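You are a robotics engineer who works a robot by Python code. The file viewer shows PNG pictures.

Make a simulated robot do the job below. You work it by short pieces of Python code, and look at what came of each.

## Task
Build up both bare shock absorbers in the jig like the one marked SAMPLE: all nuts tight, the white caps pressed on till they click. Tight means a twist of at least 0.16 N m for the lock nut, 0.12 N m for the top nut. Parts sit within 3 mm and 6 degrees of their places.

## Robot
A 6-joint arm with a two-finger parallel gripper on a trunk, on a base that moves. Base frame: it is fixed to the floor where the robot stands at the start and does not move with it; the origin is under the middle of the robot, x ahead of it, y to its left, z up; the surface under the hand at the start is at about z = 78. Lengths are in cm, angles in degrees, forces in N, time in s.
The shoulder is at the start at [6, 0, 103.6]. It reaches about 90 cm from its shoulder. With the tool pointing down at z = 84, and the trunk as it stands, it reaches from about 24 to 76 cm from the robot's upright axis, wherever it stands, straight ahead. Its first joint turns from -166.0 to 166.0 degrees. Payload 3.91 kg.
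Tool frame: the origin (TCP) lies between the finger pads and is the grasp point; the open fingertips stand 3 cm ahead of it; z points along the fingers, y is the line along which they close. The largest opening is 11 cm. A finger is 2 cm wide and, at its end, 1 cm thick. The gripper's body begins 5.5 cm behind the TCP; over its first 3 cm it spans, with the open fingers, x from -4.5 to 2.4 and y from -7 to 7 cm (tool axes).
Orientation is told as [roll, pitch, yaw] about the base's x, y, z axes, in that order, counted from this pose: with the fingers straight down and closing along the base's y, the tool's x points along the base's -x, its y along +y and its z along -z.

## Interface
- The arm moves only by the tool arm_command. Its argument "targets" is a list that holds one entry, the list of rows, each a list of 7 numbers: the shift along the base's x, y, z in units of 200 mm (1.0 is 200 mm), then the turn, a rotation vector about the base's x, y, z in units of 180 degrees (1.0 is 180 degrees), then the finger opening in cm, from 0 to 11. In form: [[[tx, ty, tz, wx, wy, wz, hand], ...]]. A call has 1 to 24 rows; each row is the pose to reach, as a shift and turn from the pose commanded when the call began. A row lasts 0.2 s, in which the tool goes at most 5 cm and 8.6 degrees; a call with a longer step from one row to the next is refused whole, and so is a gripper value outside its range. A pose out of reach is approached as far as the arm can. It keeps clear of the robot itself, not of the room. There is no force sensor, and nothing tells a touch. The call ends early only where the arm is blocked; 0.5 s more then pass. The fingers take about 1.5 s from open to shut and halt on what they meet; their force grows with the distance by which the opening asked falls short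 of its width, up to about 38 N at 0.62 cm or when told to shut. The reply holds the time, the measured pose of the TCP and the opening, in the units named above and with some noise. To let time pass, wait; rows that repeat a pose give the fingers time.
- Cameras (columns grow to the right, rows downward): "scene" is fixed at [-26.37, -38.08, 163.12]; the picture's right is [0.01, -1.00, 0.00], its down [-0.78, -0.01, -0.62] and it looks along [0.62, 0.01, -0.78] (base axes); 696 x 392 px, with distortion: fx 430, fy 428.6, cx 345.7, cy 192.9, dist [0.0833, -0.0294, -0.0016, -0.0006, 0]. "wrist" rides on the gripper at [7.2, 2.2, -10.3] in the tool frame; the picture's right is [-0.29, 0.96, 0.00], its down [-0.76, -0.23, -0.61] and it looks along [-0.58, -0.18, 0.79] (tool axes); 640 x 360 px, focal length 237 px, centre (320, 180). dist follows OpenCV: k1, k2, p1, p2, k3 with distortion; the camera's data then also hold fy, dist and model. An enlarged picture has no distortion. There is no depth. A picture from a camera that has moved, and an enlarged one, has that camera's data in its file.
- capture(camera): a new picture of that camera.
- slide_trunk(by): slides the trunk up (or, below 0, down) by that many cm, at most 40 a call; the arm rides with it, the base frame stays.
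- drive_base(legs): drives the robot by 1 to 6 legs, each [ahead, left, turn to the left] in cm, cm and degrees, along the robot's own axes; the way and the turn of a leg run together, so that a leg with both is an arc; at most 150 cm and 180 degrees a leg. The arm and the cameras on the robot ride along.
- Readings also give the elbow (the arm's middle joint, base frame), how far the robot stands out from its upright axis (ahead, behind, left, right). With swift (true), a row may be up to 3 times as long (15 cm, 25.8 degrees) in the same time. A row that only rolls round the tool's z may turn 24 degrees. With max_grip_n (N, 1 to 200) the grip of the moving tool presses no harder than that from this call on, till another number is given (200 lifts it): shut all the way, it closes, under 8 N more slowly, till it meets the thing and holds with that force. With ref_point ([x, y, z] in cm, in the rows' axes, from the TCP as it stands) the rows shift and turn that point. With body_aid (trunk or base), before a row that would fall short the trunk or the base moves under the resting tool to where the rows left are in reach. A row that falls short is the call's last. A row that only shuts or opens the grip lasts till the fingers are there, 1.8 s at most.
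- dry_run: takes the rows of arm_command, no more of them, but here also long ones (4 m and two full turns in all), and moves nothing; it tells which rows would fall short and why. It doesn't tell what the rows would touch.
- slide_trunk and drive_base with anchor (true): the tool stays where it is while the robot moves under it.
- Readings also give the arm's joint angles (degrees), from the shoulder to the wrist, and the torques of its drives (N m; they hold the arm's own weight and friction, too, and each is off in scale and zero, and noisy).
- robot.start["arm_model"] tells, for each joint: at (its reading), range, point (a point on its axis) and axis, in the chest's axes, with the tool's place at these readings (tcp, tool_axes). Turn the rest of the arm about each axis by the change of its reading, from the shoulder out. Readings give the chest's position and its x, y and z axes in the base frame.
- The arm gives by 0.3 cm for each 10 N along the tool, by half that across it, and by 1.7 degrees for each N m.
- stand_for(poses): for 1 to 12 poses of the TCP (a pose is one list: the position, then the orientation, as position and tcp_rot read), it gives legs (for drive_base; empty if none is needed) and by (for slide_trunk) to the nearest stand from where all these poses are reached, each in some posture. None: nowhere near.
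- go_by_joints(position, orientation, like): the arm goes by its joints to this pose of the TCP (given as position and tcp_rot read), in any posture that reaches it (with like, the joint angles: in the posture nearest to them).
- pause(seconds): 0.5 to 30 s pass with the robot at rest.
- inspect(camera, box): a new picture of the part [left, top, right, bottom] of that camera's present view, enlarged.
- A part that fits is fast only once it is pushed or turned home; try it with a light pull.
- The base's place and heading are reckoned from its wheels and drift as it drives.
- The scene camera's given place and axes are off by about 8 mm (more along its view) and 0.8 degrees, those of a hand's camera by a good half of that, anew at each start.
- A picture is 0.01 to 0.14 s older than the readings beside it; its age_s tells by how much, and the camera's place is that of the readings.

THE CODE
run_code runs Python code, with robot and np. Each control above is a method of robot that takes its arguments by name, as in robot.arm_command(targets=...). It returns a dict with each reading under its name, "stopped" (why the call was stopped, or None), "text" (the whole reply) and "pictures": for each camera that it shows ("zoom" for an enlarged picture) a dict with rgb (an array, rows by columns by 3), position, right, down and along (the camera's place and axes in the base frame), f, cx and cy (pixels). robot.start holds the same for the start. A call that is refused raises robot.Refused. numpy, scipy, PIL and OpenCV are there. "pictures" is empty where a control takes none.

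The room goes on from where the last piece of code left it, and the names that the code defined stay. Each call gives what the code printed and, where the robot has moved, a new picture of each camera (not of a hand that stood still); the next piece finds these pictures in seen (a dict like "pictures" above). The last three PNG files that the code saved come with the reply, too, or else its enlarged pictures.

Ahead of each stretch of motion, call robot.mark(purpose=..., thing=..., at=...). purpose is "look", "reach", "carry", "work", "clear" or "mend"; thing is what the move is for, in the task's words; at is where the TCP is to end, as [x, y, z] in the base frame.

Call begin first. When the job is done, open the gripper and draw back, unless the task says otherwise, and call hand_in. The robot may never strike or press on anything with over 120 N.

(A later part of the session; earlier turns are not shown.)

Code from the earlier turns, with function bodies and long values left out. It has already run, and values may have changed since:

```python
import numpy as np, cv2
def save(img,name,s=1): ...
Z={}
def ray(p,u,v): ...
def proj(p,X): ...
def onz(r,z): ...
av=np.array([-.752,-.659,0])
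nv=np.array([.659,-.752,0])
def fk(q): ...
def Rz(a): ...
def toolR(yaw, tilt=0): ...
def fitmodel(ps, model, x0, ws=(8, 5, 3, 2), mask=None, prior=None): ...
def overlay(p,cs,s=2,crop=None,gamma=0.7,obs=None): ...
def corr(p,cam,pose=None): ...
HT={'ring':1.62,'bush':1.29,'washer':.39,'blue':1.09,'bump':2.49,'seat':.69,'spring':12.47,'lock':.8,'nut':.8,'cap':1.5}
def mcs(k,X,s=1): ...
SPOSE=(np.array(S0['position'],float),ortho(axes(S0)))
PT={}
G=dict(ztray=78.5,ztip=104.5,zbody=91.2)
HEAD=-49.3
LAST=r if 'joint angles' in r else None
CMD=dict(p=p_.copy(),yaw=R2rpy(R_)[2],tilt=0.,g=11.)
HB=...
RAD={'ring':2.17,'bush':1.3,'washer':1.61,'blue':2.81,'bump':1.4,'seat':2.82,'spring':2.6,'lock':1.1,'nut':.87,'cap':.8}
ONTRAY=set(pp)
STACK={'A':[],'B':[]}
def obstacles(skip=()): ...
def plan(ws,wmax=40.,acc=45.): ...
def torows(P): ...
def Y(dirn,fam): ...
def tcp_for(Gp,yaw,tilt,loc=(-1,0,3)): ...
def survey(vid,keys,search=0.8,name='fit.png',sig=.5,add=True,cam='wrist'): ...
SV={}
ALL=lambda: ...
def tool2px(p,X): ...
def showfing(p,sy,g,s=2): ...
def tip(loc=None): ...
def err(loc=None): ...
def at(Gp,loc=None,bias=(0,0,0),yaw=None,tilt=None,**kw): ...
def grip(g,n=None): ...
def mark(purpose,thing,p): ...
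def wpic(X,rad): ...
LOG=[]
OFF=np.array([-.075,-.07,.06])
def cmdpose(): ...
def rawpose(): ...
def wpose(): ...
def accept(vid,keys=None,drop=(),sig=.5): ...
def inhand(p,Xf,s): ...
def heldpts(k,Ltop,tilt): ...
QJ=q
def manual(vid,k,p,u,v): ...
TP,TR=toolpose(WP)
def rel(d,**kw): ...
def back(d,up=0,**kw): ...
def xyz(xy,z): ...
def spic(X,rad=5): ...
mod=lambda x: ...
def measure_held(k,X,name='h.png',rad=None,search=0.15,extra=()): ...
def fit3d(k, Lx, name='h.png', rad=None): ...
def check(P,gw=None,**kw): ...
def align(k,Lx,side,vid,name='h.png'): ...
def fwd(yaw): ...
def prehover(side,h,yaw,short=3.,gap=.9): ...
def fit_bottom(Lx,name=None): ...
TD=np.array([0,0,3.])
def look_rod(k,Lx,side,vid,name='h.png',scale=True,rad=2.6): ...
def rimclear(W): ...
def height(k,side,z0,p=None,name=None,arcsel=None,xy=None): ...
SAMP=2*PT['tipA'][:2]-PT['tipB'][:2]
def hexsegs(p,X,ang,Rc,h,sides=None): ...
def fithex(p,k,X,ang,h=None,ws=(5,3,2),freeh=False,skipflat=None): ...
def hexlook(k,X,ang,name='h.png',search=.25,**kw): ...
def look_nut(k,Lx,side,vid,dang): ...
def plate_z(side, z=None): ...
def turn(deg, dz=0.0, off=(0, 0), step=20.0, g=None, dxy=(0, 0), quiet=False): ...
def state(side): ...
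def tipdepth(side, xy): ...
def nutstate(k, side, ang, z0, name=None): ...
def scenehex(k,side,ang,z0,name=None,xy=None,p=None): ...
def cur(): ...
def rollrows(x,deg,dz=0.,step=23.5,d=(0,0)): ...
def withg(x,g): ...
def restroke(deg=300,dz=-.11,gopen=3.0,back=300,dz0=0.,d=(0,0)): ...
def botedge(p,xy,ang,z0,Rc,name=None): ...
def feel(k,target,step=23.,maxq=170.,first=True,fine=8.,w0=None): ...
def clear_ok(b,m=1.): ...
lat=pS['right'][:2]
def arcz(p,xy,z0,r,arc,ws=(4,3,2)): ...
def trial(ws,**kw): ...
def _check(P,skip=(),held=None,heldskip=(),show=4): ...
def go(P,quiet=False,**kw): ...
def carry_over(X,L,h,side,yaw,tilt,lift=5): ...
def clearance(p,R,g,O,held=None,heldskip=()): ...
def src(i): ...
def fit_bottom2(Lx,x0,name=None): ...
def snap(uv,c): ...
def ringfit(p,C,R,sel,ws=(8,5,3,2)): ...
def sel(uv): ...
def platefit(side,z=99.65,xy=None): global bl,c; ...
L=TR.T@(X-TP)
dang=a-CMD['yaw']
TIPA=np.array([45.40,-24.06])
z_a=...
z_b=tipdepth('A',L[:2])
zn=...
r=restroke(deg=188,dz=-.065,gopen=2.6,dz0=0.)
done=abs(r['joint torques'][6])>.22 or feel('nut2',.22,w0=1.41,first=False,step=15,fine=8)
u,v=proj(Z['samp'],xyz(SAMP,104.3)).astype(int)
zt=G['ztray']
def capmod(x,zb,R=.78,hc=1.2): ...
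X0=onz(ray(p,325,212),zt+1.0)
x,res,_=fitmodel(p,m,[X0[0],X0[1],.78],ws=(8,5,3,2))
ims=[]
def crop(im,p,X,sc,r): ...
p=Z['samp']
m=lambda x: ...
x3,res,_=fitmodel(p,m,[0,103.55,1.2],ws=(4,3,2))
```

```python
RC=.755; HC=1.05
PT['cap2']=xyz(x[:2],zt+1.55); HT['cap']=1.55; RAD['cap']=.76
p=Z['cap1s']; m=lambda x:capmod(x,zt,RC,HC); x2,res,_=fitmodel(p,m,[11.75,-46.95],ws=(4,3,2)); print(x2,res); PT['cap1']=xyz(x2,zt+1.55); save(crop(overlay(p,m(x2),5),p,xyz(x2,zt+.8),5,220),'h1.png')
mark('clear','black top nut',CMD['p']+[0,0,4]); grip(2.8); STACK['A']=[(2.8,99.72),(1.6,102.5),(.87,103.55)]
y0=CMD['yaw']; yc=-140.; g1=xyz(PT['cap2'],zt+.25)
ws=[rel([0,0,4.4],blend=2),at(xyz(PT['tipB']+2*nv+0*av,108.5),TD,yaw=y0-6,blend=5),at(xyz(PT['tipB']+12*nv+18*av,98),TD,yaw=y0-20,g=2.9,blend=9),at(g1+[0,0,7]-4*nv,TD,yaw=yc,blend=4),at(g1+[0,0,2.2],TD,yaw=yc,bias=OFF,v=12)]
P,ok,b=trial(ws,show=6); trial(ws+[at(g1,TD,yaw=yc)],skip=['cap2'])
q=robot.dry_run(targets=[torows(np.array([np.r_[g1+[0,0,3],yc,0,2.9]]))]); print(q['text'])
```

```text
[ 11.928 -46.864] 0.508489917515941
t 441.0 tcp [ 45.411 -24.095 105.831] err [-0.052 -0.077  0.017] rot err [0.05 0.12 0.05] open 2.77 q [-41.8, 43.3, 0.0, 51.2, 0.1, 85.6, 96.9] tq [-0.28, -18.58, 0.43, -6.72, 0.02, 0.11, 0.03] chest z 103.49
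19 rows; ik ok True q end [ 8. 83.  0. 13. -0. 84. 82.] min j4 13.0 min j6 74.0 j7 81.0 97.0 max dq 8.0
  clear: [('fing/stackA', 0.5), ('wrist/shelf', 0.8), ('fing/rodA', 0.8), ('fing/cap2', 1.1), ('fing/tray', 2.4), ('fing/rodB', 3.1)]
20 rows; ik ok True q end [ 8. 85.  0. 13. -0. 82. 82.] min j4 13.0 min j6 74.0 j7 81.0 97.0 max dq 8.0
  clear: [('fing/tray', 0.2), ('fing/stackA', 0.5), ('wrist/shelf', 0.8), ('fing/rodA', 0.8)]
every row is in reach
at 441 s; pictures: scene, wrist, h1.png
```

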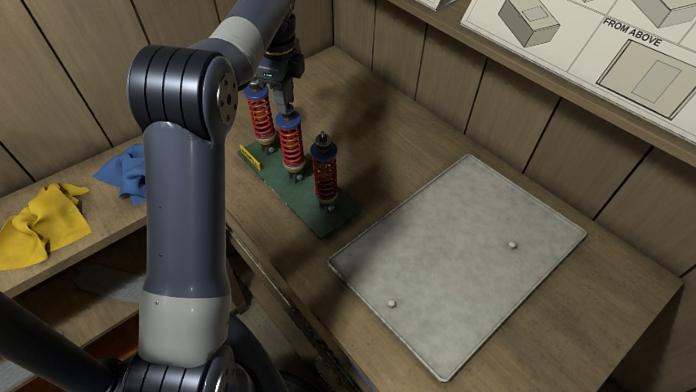

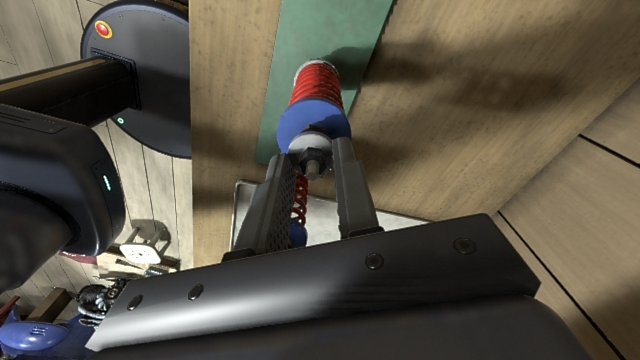

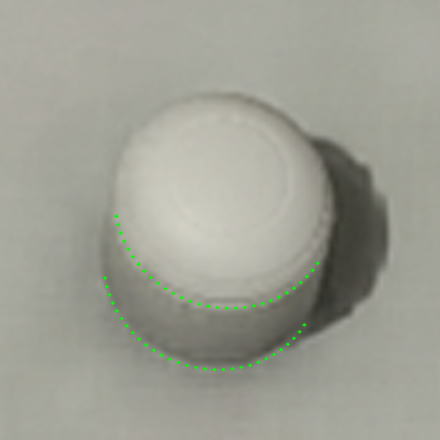

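```python
for h in (0,2.2):
    c=clearance(g1+[0,0,3+h],toolR(yc,0),2.9,obstacles(['cap2'])); print(h,[(k,round(float(v),1)) for k,v in sorted(c.items(),key=lambda a:a[1])[:3]])
print({k:(v.min(0).round(1),v.max(0).round(1)) for k,v in HB.items()})
ws=[rel([0,0,4.4],blend=2),at(xyz(PT['tipB']+2*nv+0*av,108.5),TD,yaw=y0-6,blend=5),at(xyz(PT['tipB']+8*nv+20*av,96),TD,yaw=y0-20,g=2.9,blend=9),at(g1+[0,0,3.2]-8*nv,TD,yaw=yc,blend=6),at(g1+[0,0,2.2],TD,yaw=yc,bias=OFF,v=12)]
P,ok,b=trial(ws,show=6)
```

```text
0 [(('fing', 'tray'), 0.2), (('wrist', 'shelf'), 6.1), (('fing', 'rim'), 7.9)]
2.2 [(('fing', 'tray'), 2.5), (('wrist', 'shelf'), 4.3), (('fing', 'rim'), 8.1)]
{'body': (array([ -4.5,  -5.9, -11.5]), array([ 3.2,  5.9, -5.5])), 'wrist': (array([ -5. ,  -5. , -25.5]), array([  5. ,   5. , -11.5])), 'cam': (array([  5.3,   0.2, -13.5]), array([10.5,  4.6, -9.1]))}
20 rows; ik ok True q end [ 8. 83.  0. 13. -0. 84. 82.] min j4 13.0 min j6 65.0 j7 80.0 97.0 max dq 10.0
  clear: [('fing/stackA', 0.5), ('fing/rodA', 0.8), ('fing/cap2', 0.9), ('fing/tray', 2.4), ('fing/rodB', 3.0), ('fing/stackB', 3.8)]
at 441 s; pictures: none, as the robot has not moved
```

```python
ws[-2]=at(g1+[0,0,4.0]-7*nv,TD,yaw=yc,blend=5); ws[-1]=at(g1+[0,0,2.3],TD,yaw=yc,bias=OFF,v=11)
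P,ok,b=trial(ws,show=7)
def capfit(X,name='h.png',ws=(8,5,3,2),arc=(-70,70),seam=True,p=None):
    # X: centre of the cap's bottom
    p=p or wpic(np.array(X)+[0,0,.6],1.5)
    m=lambda x:[((x[0],x[1],X[2]+.02),RC*.993,arc)]+([((x[0],x[1],X[2]+HC),RC*.993,arc)] if seam else [])
    x,res,_=fitmodel(p,m,X[:2],ws=ws); Xf=xyz(x,X[2]); print('cap',Xf,'shift',(Xf-X).round(3),'res',round(res,2),'in tool',(TR.T@(Xf-TP)).round(3))
    if name: save(overlay(p,m(x),2),name)
    return Xf,p
if ok and clear_ok(b,.4):
    mark('reach','white cap',g1+[0,0,3]); go(P)
    Xq,p=capfit(xyz(PT['cap2'],zt),ws=(14,8,4,2),seam=False)
```

```text
20 rows; ik ok True q end [ 8. 83.  0. 13. -0. 84. 82.] min j4 13.0 min j6 66.0 j7 80.0 97.0 max dq 10.0
  clear: [('fing/stackA', 0.5), ('fing/rodA', 0.8), ('fing/cap2', 1.1), ('fing/tray', 2.5), ('fing/rodB', 3.1), ('fing/stackB', 3.8), ('wrist/shelf', 4.2)]
t 446.0 tcp [ 26.884 -74.619  84.097] err [-0.055 -0.066  0.05 ] rot err [ 0.01 -0.   -0.12] open 2.77 q [8.0, 81.9, 0.0, 14.8, 0.1, 83.2, 82.8] tq [-0.65, -24.76, 0.41, -6.83, -0.02, 0.1, 0.02] chest z 103.63
cap [ 26.873 -74.582  78.557] shift [0.009 0.041 0.   ] res 0.31 in tool [ 0.015 -0.035  5.54 ]
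at 446 s; pictures: scene, wrist, h.png
```

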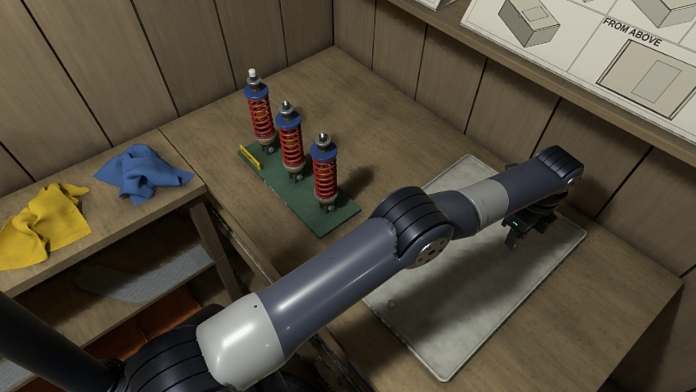

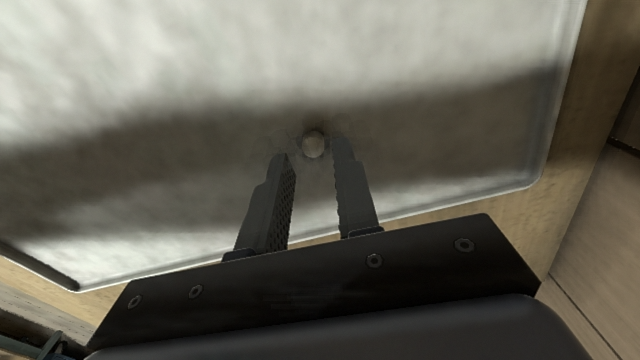

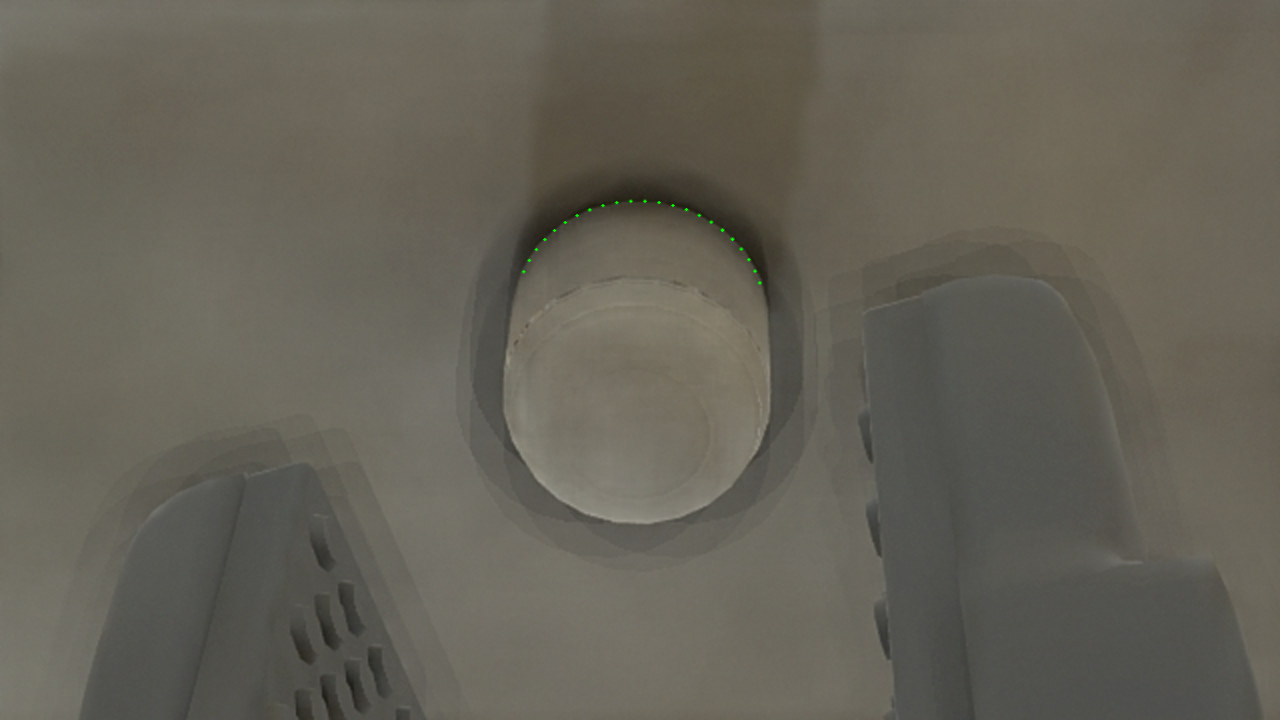

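```python
g1=xyz(Xq,zt+.28)
go(plan([at(g1,TD,bias=(err(TD)+OFF)/2,v=5)]),quiet=True); print('tips',tip(TD)-g1,LAST['joint torques'])
grip(0,30)
X,p=capfit(Xq,'h0.png',seam=False,arc=(-55,45)); L=TR.T@(X-TP); Lc=L.copy()
ycA=-165.
ph=xyz(TIPA,G['ztip']+.45)-1.45*fwd(ycA)
ws=[at(X+[0,0,3],L,v=8,blend=1.5),at(X+[0,0,8]-8*nv,L,yaw=yc-3,v=16,blend=5),at(xyz(PT['tipB']+6*nv+12*av,107.5),L,yaw=ycA+10,blend=8),at(ph+[0,0,2.6]+6*av,L,yaw=ycA+3,blend=4),at(ph+[0,0,.8],L,yaw=ycA,bias=OFF,v=12,blend=.8),at(ph,L,yaw=ycA,bias=OFF,v=8)]
P,ok,b=trial(ws,gw=1.4,skip=['cap2'],held=heldpts('cap2',L-[0,0,1.55],0),show=8)
b.pop(('held','rodA')); b.pop(('fing','rodA'))
def look_cap(side,vid):
    Xr,p=capfit(tip(L),None,seam=False,arc=(-55,45),ws=(5,3,2))
    survey(vid,['tip'+side],search=.25,name=None); pt,Xt,st,rt=SV[vid][1]['tip'+side]; Xs=pt['position']+(Xt-pt['position'])/(st/.99)
    print('tip',Xt,'tip-held',Xt-Xr,'by scale',Xs-Xr)
    p=wpic((Xr+PT['tip'+side])/2,1.8); save(overlay(p,[(Xr+[0,0,.02],RC*.993,(-55,45))]+mcs('tip',Xt,st),2),'h.png'); return Xr,Xt
if ok and clear_ok(b,1.2) and abs(LAST['opening']-1.42)<.1 and abs(L[0])<.2:
    mark('carry','white cap',at(xyz(TIPA,103.55),L,yaw=ycA)['p']); go(P); ONTRAY.discard('cap2')
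    Xr,Xt=look_cap('A','v65')
    ps=spic(xyz(PT['tipA'],104.5),2); save(overlay(ps,[],3)[100:1000,500:1600],'h2.png')
```

```text
tips [ 0.005 -0.03  -0.084] [-0.28, -25.65, 0.42, -6.45, 0.01, -0.05, -0.04]
t 448.1 tcp [ 26.878 -74.607  81.779] err [-0.06  -0.093 -0.002] rot err [-0.03  0.07 -0.07] open 1.45 q [8.0, 83.9, 0.0, 14.6, 0.0, 81.4, 82.8] tq [-0.68, -23.71, 0.42, -6.32, -0.08, 0.17, 0.03] chest z 103.63
cap [ 26.939 -74.597  78.557] shift [ 0.066 -0.015  0.   ] res 0.2 in tool [0.057 0.032 3.223]
21 rows; ik ok True q end [-41.  41.   0.  52.   0.  87. 157.] min j4 14.0 min j6 71.0 j7 83.0 157.0 max dq 12.0
  clear: [('held/rodA', 0.3), ('fing/rodA', 0.6), ('held/tray', 0.8), ('fing/tray', 1.1), ('held/stackA', 1.5), ('fing/stackA', 1.7), ('wrist/shelf', 2.3), ('held/rodB', 2.9)]
t 452.8 tcp [ 43.985 -24.378 108.303] err [-0.026 -0.029  0.048] rot err [0.07 0.09 0.08] open 1.45 q [-41.3, 40.0, 0.0, 52.4, 0.1, 87.6, 156.8] tq [-0.27, -18.05, 0.4, -6.65, 0.0, 0.02, -0.06] chest z 103.46
cap [ 44.047 -24.388 105.081] shift [0.003 0.002 0.   ] res 0.23 in tool [0.061 0.031 3.223]
  tipA [ 0.066 -0.115  0.   ] 0.975 0.17
tip [ 45.461 -24.136 104.643] tip-held [ 1.415  0.251 -0.437] by scale [ 1.312  0.265 -0.648]
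at 453 s; pictures: scene, wrist, h0.png, h.png, h2.png
```

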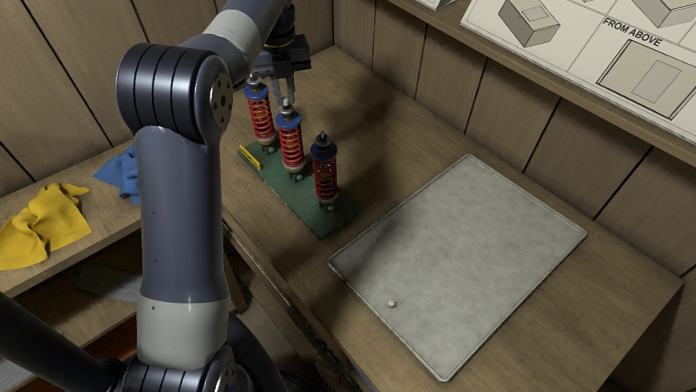

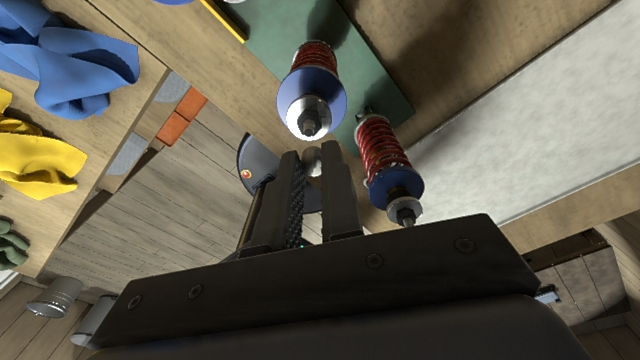

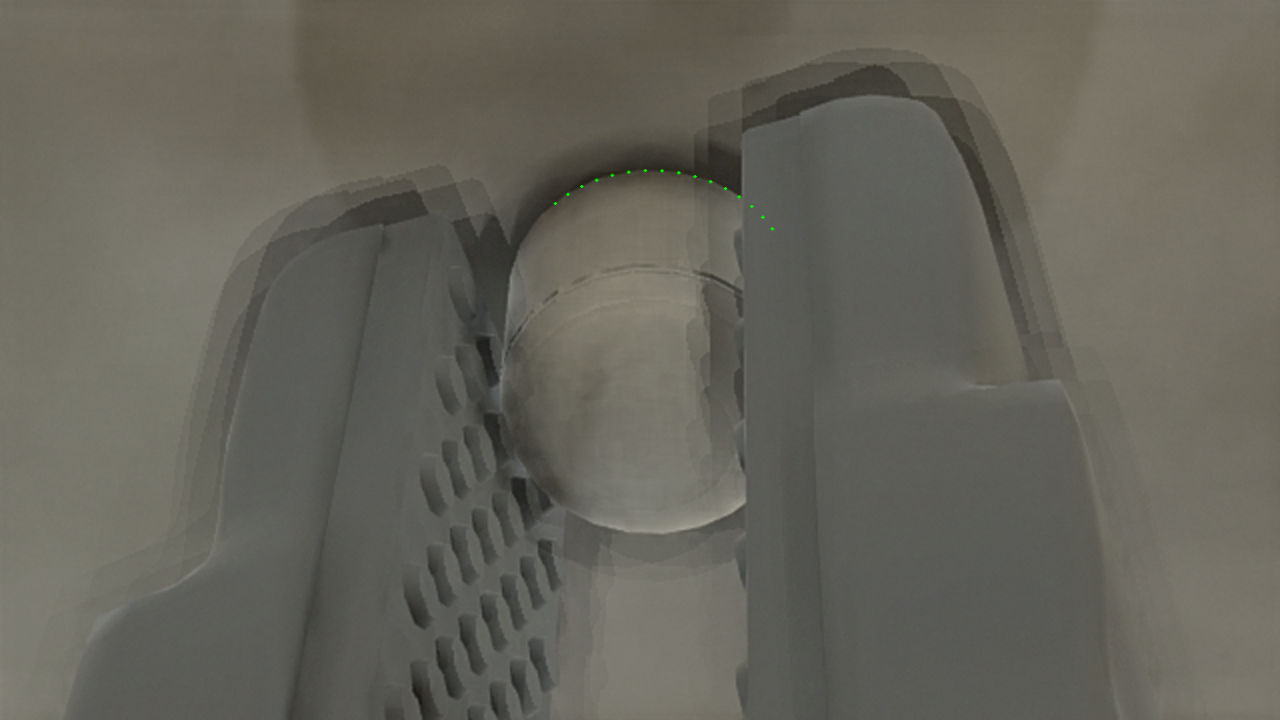

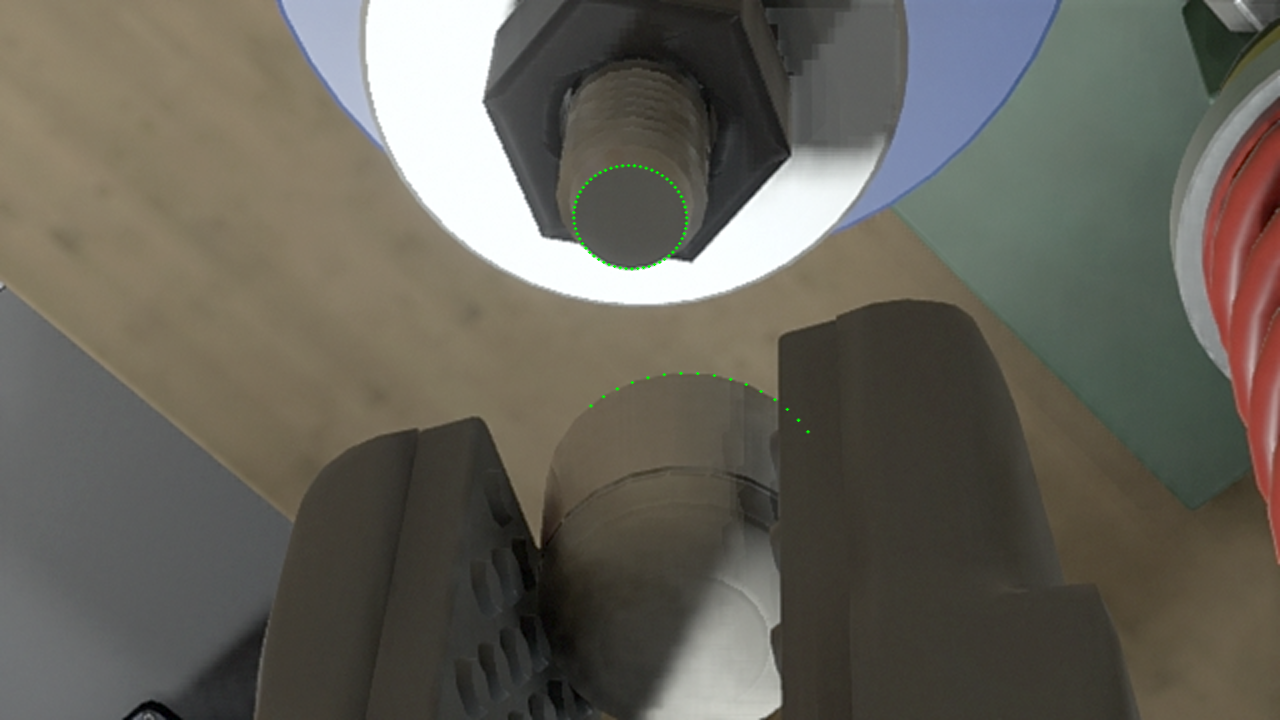

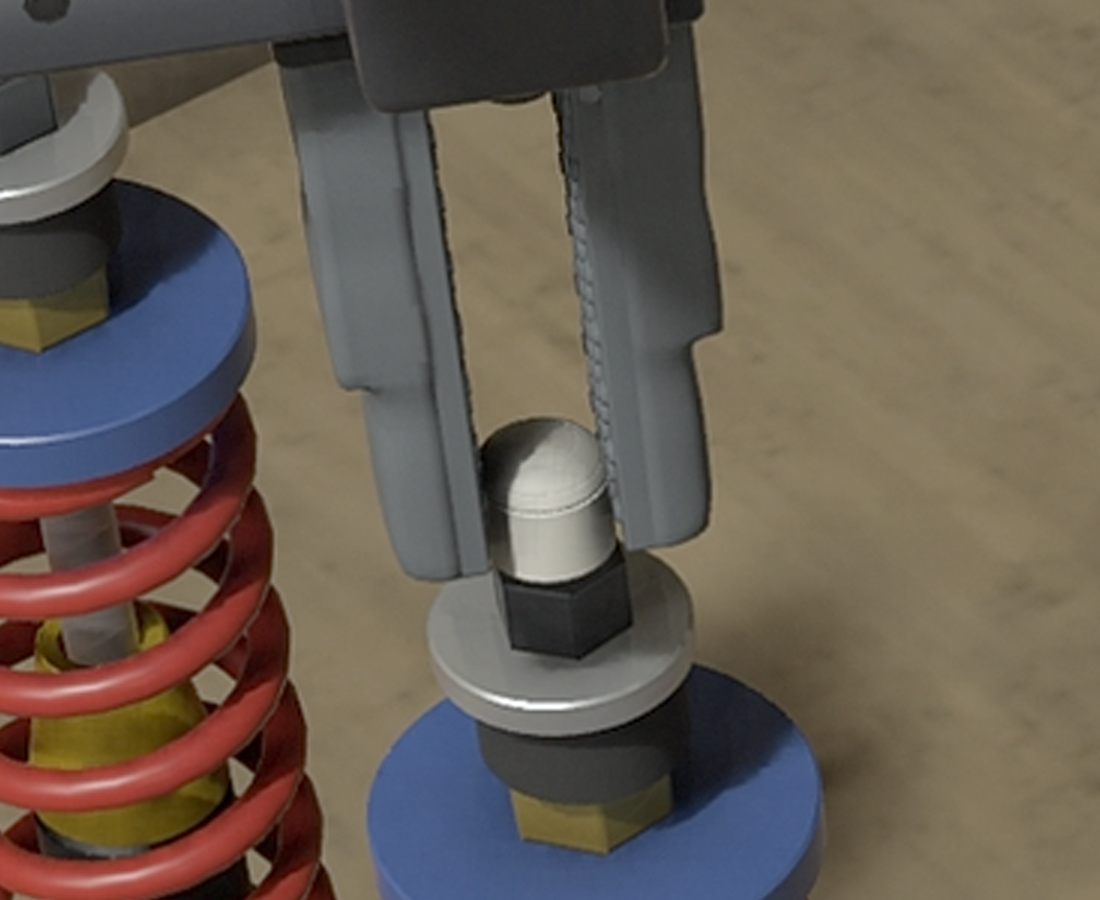

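```python
d=np.array([1.385,.27])
r=go(plan([rel([*d,-.15],v=5,blend=.12),rel([*d,-.85],v=1.3)])); print(LOG[-1][4])
def capstate(side,name='h2.png'):
    Xr,p=capfit(tip(L),'h.png',seam=False,arc=(-55,45),ws=(8,5,3,2))
    ps=spic(xyz(PT['tip'+side],104.3),2); xy=PT['tip'+side][:2]; m=lambda x:[((*(xy+x[0]*lat),x[1]+.02),RC,(-60,60))]
    x,res,_=fitmodel(ps,m,[0.02,Xr[2]],ws=(8,5,3,2)); print('scene: cap bottom',x.round(3),round(res,2)); save(crop(overlay(ps,m(x),4),ps,xyz(xy,104),4,400),name); return x[1]
capstate('A')
```

```text
t 454.7 tcp [ 45.333 -24.129 107.441] err [-0.063 -0.05   0.035] rot err [0.16 0.04 0.11] open 1.45 q [-41.6, 42.6, 0.0, 49.7, 0.3, 87.7, 157.1] tq [1.06, -19.35, 0.34, -6.61, -0.4, 0.65, -0.05] chest z 103.46
[-0.053 -0.034  0.015]
cap [ 45.404 -24.133 104.218] shift [0.009 0.003 0.   ] res 0.17 in tool [0.068 0.031 3.223]
scene: cap bottom [  0.039 103.973] 0.16
at 455 s; pictures: scene, wrist, h.png, h2.png
```

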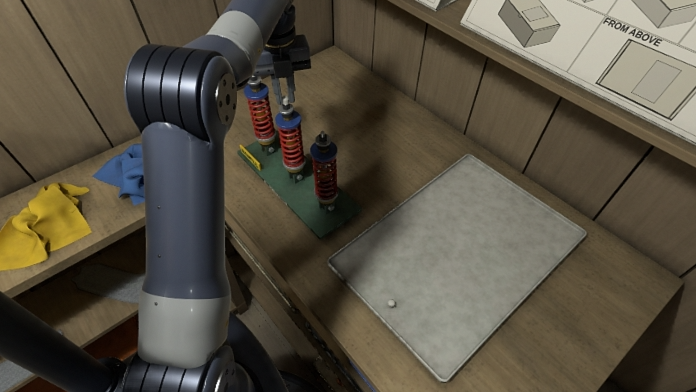

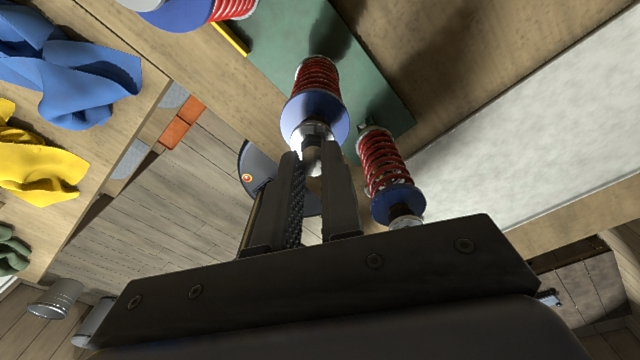

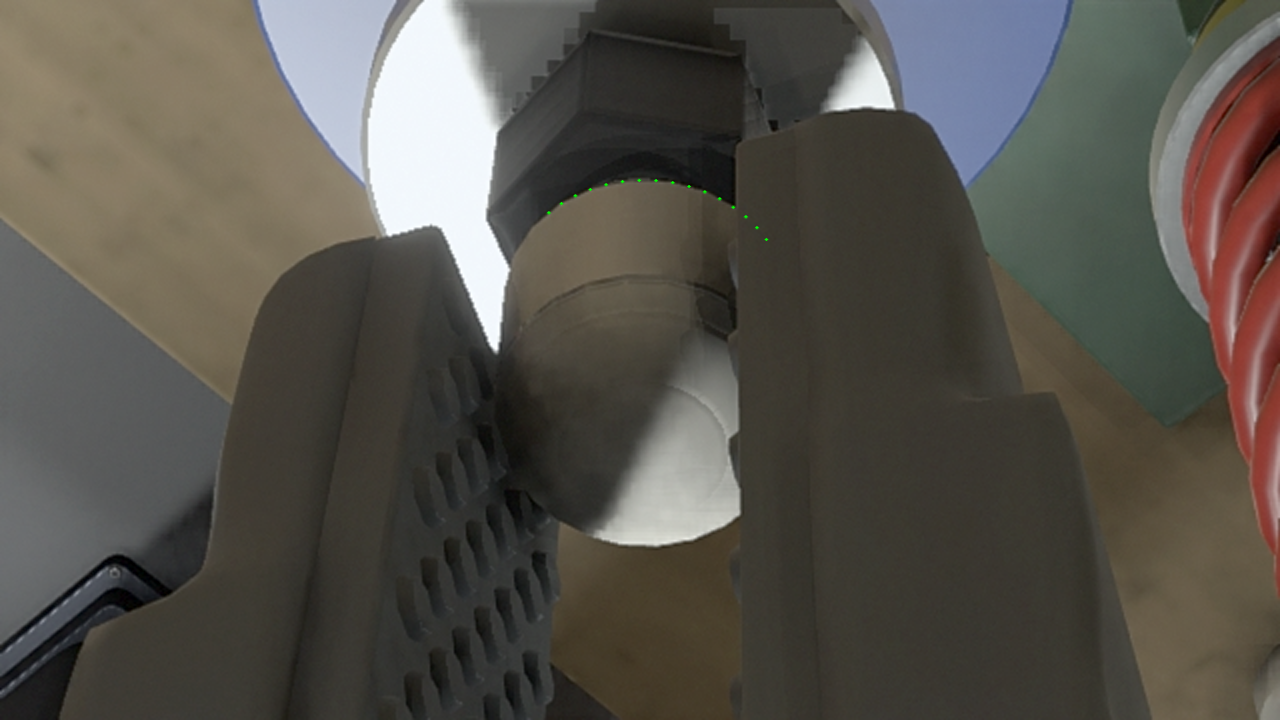

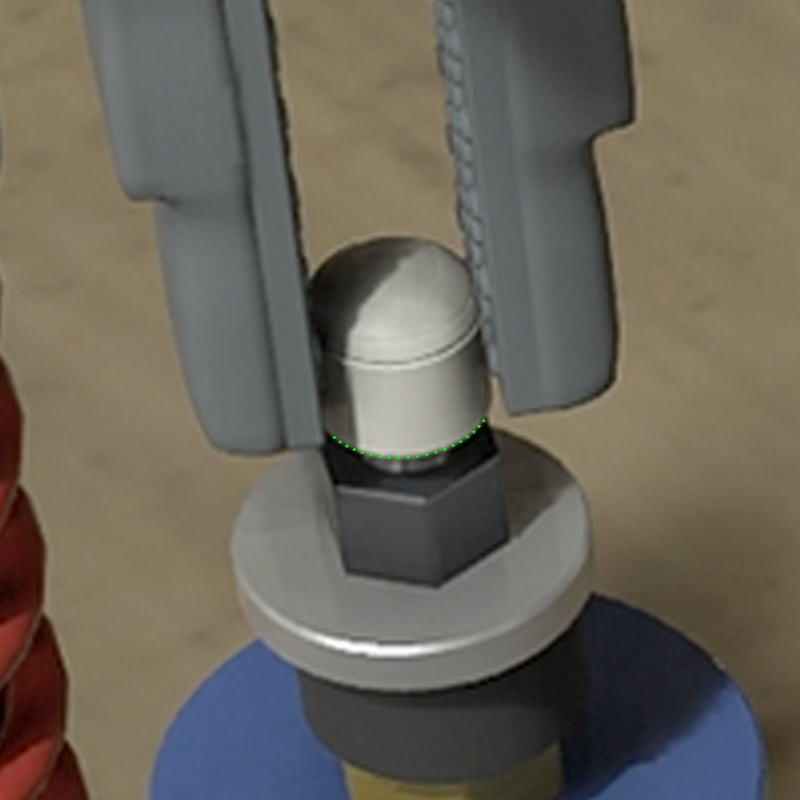

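```python
def force(tq,tq0,Lx=None):
    # force of the world on the held part, from the change of the drive torques
    q=QJ.copy(); Lx=L if Lx is None else Lx
    def pt(q): o=fk(q); return Rz(HEAD)@(o[0]+o[1]@Lx)
    J=np.array([(pt(q+np.eye(7)[i]*.1)-pt(q))/np.radians(.1)/100 for i in range(7)]); w=np.array([1/.4,1/.6,0,1/.4,1/.1,1/.12,0])
    return -np.linalg.lstsq(J*w[:,None],(np.array(tq)-tq0)*w,rcond=None)[0]
TQ0=np.array([-.45,-19.2,.37,-6.65,-.03,-.03,0]); F=force(LAST['joint torques'],TQ0); print('F',F.round(1))
mark('work','white cap',CMD['p']-[0,0,.7])
dxy=np.clip(F[:2]*.015,-.07,.07)
for i,dz in enumerate((-.4,-.3)):
    r=go(plan([rel([*(dxy if i==0 else (0,0)),dz],v=1.5)]),quiet=True); F=force(r['joint torques'],TQ0); print('cmd bottom',round(CMD['p'][2]+OFF[2]-L[2],2),'lag',LOG[-1][4].round(2),'F',F.round(1),r['joint torques'])
    zc=capstate('A','h%d.png'%(i+1))
```

```text
F [ 2.9  1.5 -1.1]
cmd bottom 103.84 lag [-0.04 -0.04  0.22] F [2.6 2.  4.1] [0.78, -16.71, 0.42, -4.79, -0.6, 0.53, 0.01]
cap [ 45.46  -24.115 103.931] shift [0.009 0.002 0.   ] res 0.19 in tool [0.066 0.032 3.223]
scene: cap bottom [  0.025 103.754] 0.11
cmd bottom 103.54 lag [-0.22 -0.02  0.52] F [ 2.7 -0.1  9.4] [-0.73, -14.05, 0.4, -2.7, -0.16, 0.61, 0.01]
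cap [ 45.304 -24.075 104.002] shift [0.008 0.003 0.   ] res 0.17 in tool [0.066 0.031 3.223]
scene: cap bottom [  0.03  103.742] 0.16
at 456 s; pictures: scene, wrist, h1.png, h.png, h2.png
```

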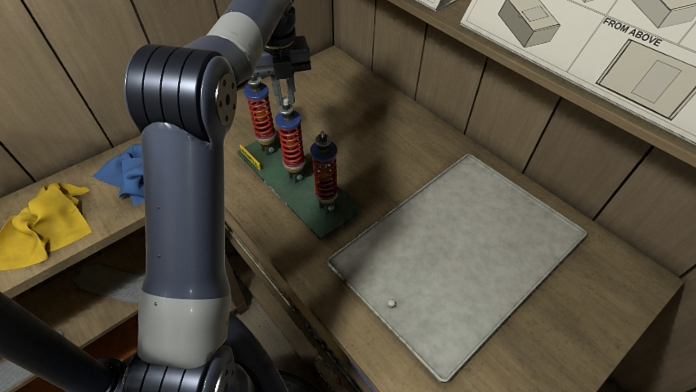

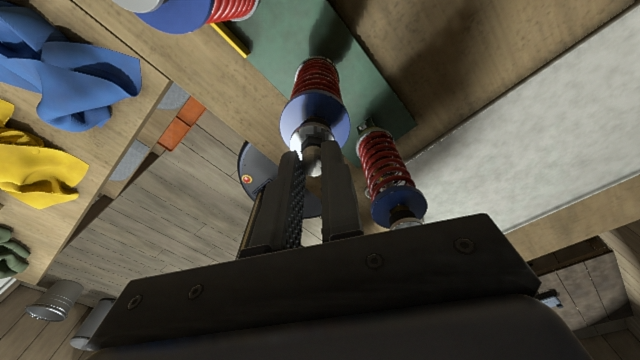

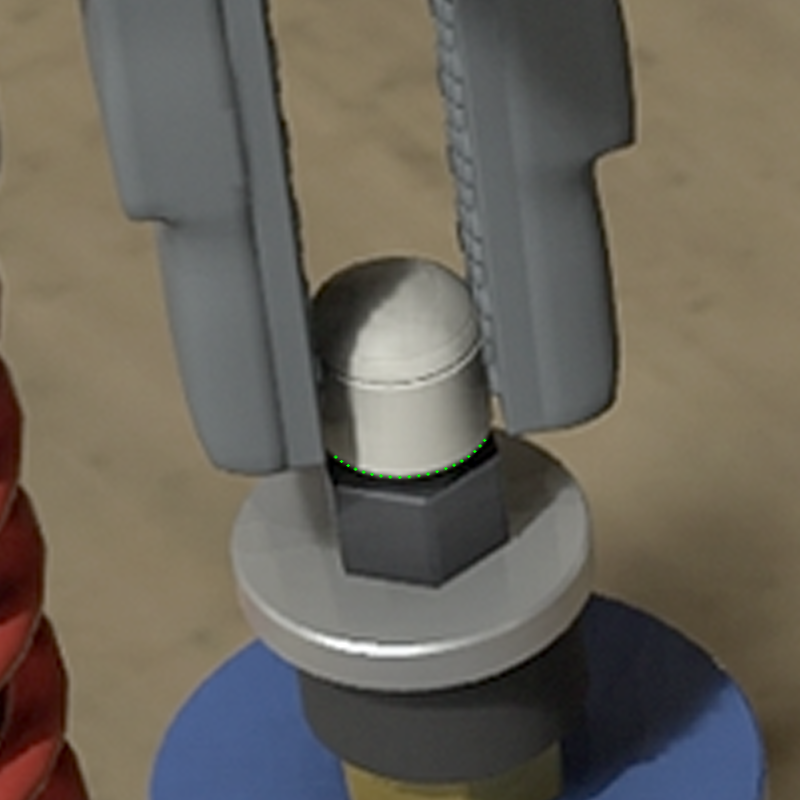

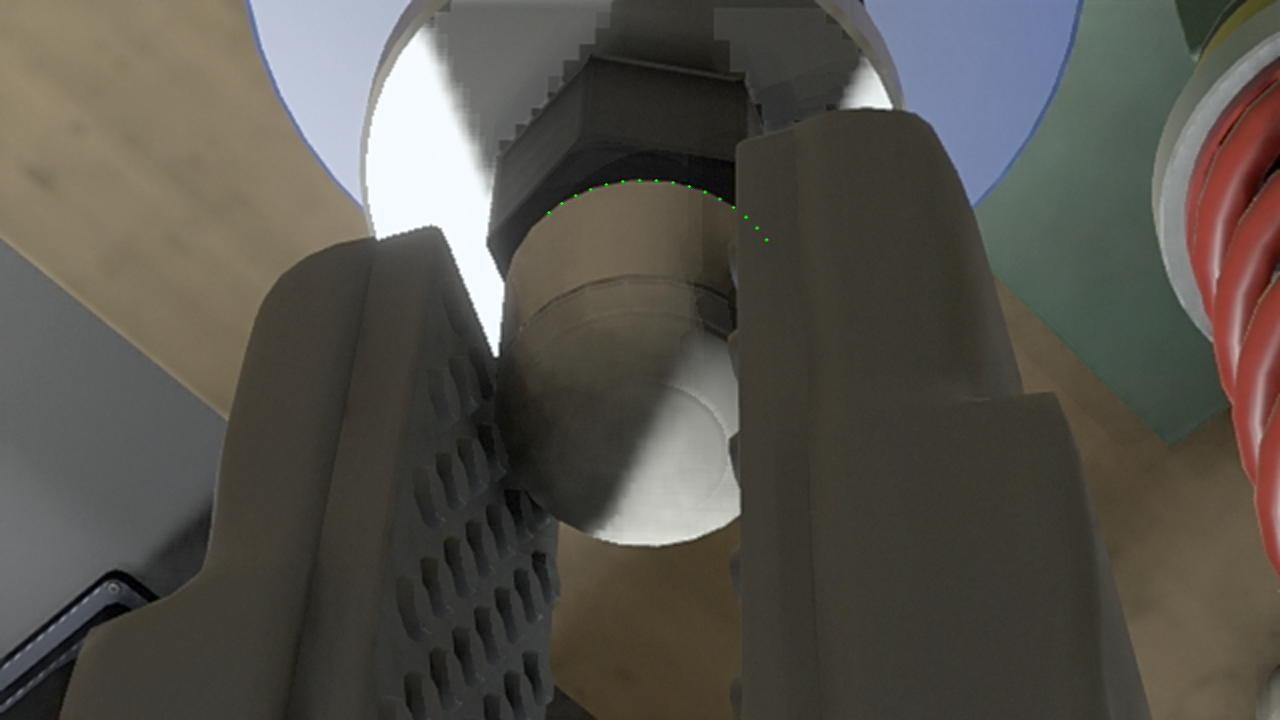

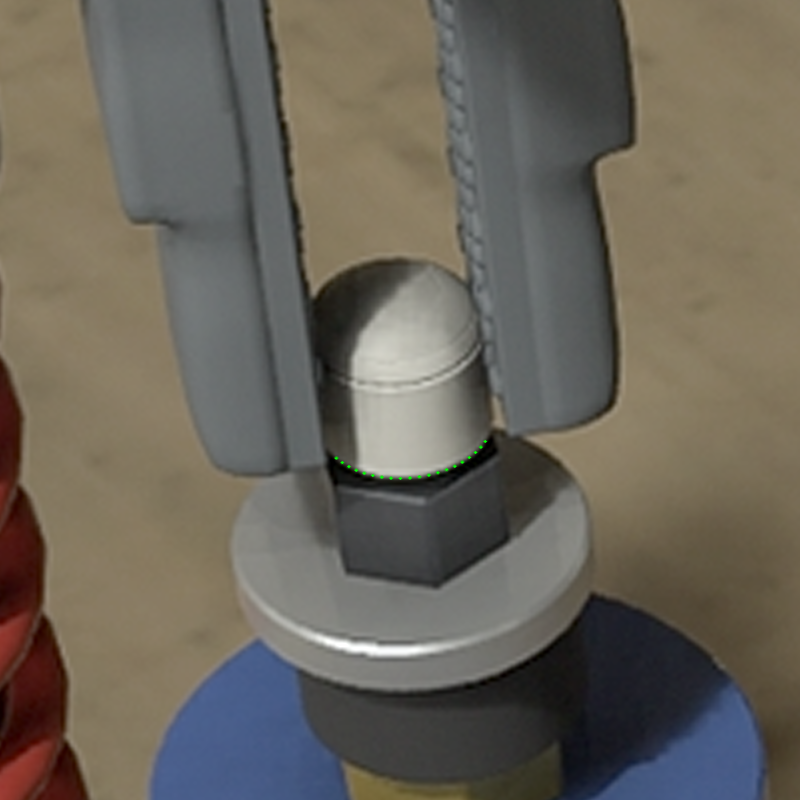

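```python
z_stop=zc
for i in range(4):
    r=go(plan([rel([*((.03,0) if i==0 else (0,0)),-.3],v=1.5)]),quiet=True); F=force(r['joint torques'],TQ0); print('cmd bottom',round(CMD['p'][2]+OFF[2]-L[2],2),'lag',LOG[-1][4].round(2),'F',F.round(1),r['joint torques'],r['opening'])
    zc=capstate('A','h2.png')
    if zc<z_stop-.08 or np.linalg.norm(TR.T@(capfit(tip(L),None,seam=False,arc=(-55,45),ws=(8,5,3,2))[0]-TP)-L)>.08: break
```

```text
cmd bottom 103.24 lag [-0.03 -0.01  0.72] F [ 3.4  2.  11.9] [0.75, -12.66, 0.42, -1.65, -0.64, 0.72, -0.04] 1.45
cap [ 45.527 -24.067 103.905] shift [0.009 0.002 0.   ] res 0.21 in tool [0.067 0.033 3.223]
scene: cap bottom [  0.01  103.703] 0.15
cap [ 45.527 -24.066 103.905] shift [0.009 0.003 0.   ] res 0.2 in tool [0.067 0.032 3.223]
cmd bottom 102.94 lag [-0.04 -0.04  1.  ] F [ 1.6  1.2 17.9] [0.74, -8.86, 0.44, -0.41, -0.32, 0.38, -0.02] 1.45
cap [ 45.506 -24.099 103.882] shift [-0.016  0.006  0.   ] res 0.17 in tool [0.044 0.022 3.222]
scene: cap bottom [  0.006 103.703] 0.14
cap [ 45.506 -24.098 103.882] shift [-0.016  0.006  0.   ] res 0.2 in tool [0.044 0.022 3.222]
cmd bottom 102.64 lag [-0.02  0.14  1.02] F [ 0.7  1.3 17.9] [0.32, -8.94, 0.41, -0.66, -0.37, 0.15, 0.02] 1.45
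cap [ 45.459 -23.863 103.608] shift [-0.08  0.06  0.  ] res 0.6 in tool [-0.004 -0.047  3.222]
scene: cap bottom [  0.003 103.704] 0.15
cap [ 45.452 -23.887 103.608] shift [-0.087  0.037  0.   ] res 0.46 in tool [-0.017 -0.026  3.222]
at 458 s; pictures: scene, wrist, h.png, h2.png
```

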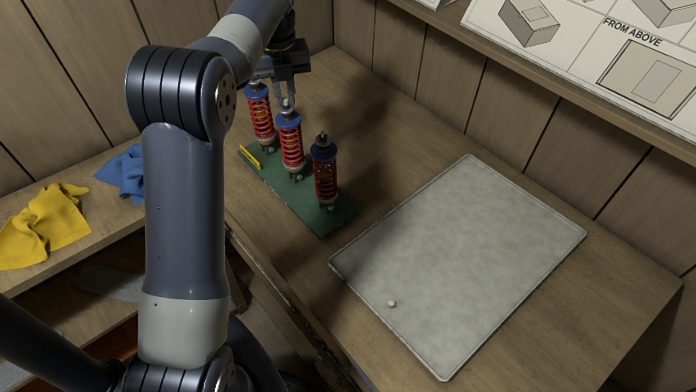

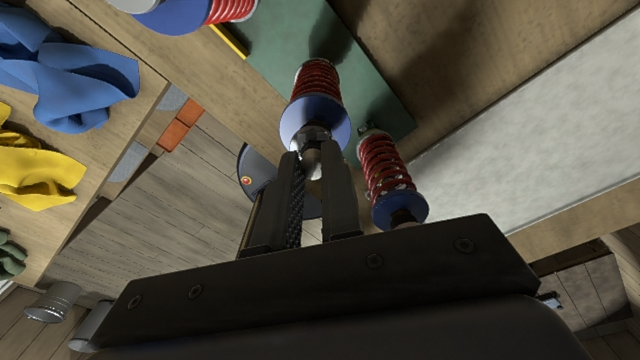

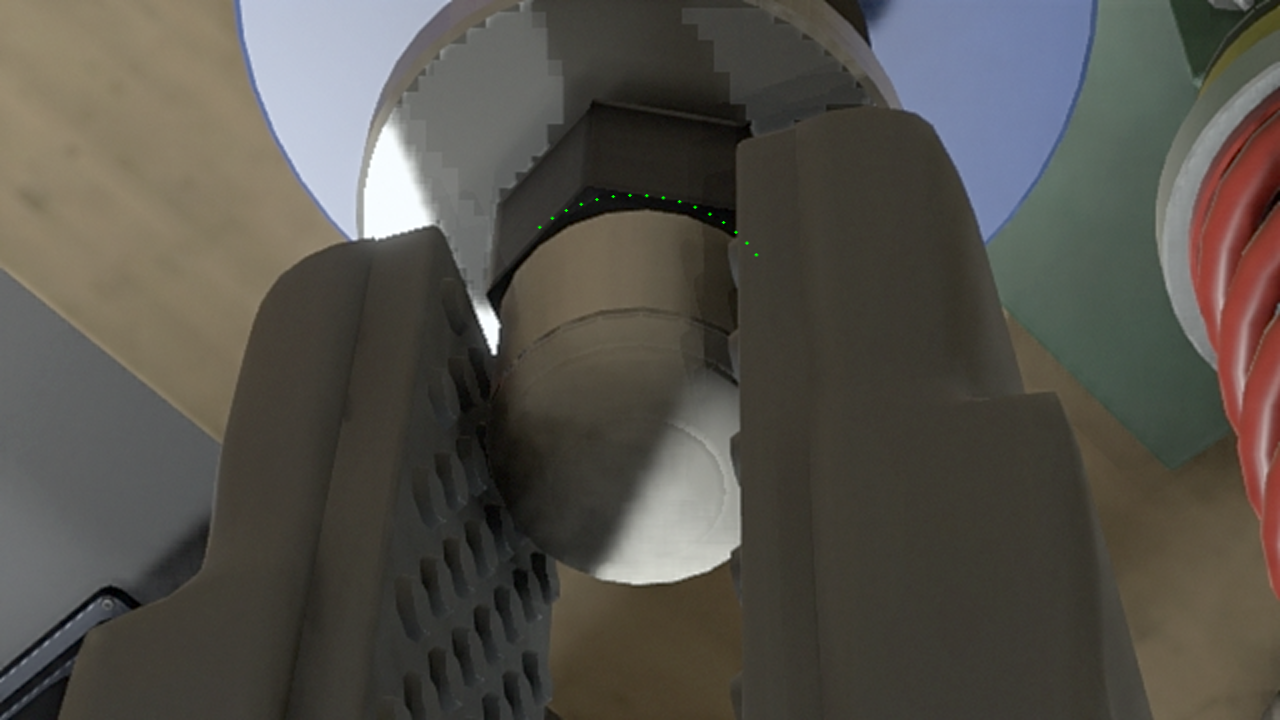

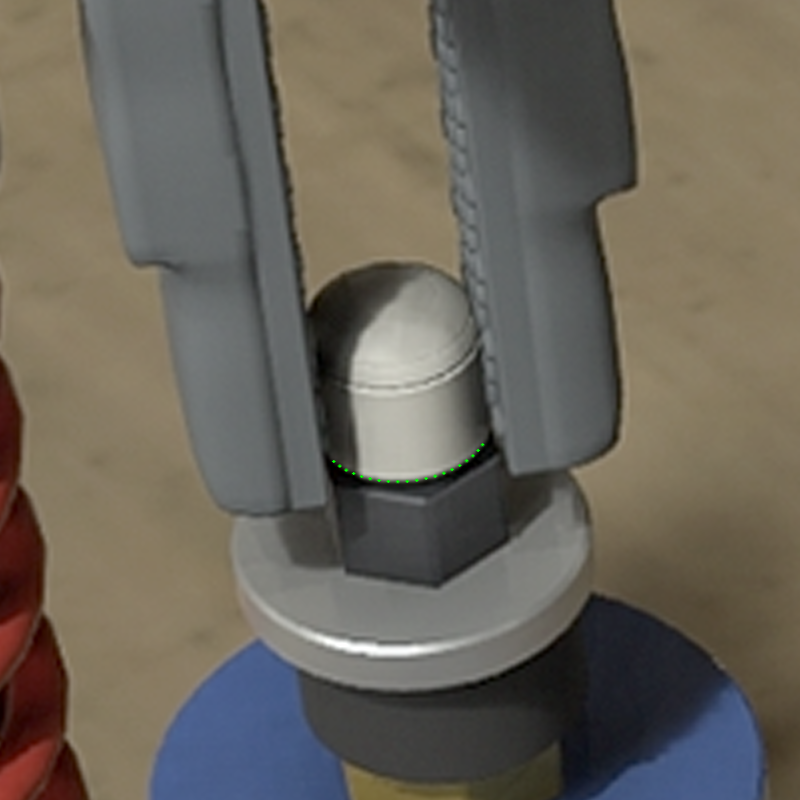

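```python
def capheight(ps,xy,z0=103.7):
    m=lambda x:[((*(xy+x[0]*lat),x[1]+.02),RC,(-60,60))]; x,res,_=fitmodel(ps,m,[0.0,z0],ws=(5,3,2))
    return round(float(x[1]),3),arcz(ps,xy+x[0]*lat,102.2,1.6,(-40,40))
print('sample (cap, washer)',capheight(Z['samp'],SAMP),capheight(corr(Z['s1'],'scene',SPOSE),SAMP),'A',capheight(spic(xyz(PT['tipA'],104),2),PT['tipA'][:2]))
r=go(plan([rel([0,0,.92],v=3)]),quiet=True); print('lag',LOG[-1][4].round(2),'F',force(r['joint torques'],TQ0).round(1))
r=go(plan([rel([0,0,.45],v=1)]),quiet=True,max_grip_n=5); print('lag',LOG[-1][4].round(2),'F',force(r['joint torques'],TQ0).round(1),r['opening'])
ps=spic(xyz(PT['tipA'],104.3),2); print('A after pull',capheight(ps,PT['tipA'][:2])); save(crop(overlay(ps,[],4),ps,xyz(PT['tipA'],104),4,400),'h2.png')
save(crop(overlay(Z['samp'],[],4),Z['samp'],xyz(SAMP,104),4,400),'h1.png')
```

```text
sample (cap, washer) (103.716, 102.201) (103.741, 102.226) A (103.722, 102.101)
lag [-0.02  0.01 -0.11] F [ 2.9  1.7 -1.8]
lag [-0.13 -0.14 -0.35] F [ 0.5  2.4 -6. ] 1.49
A after pull (103.707, 102.084)
at 460 s; pictures: scene, wrist, h2.png, h1.png
```

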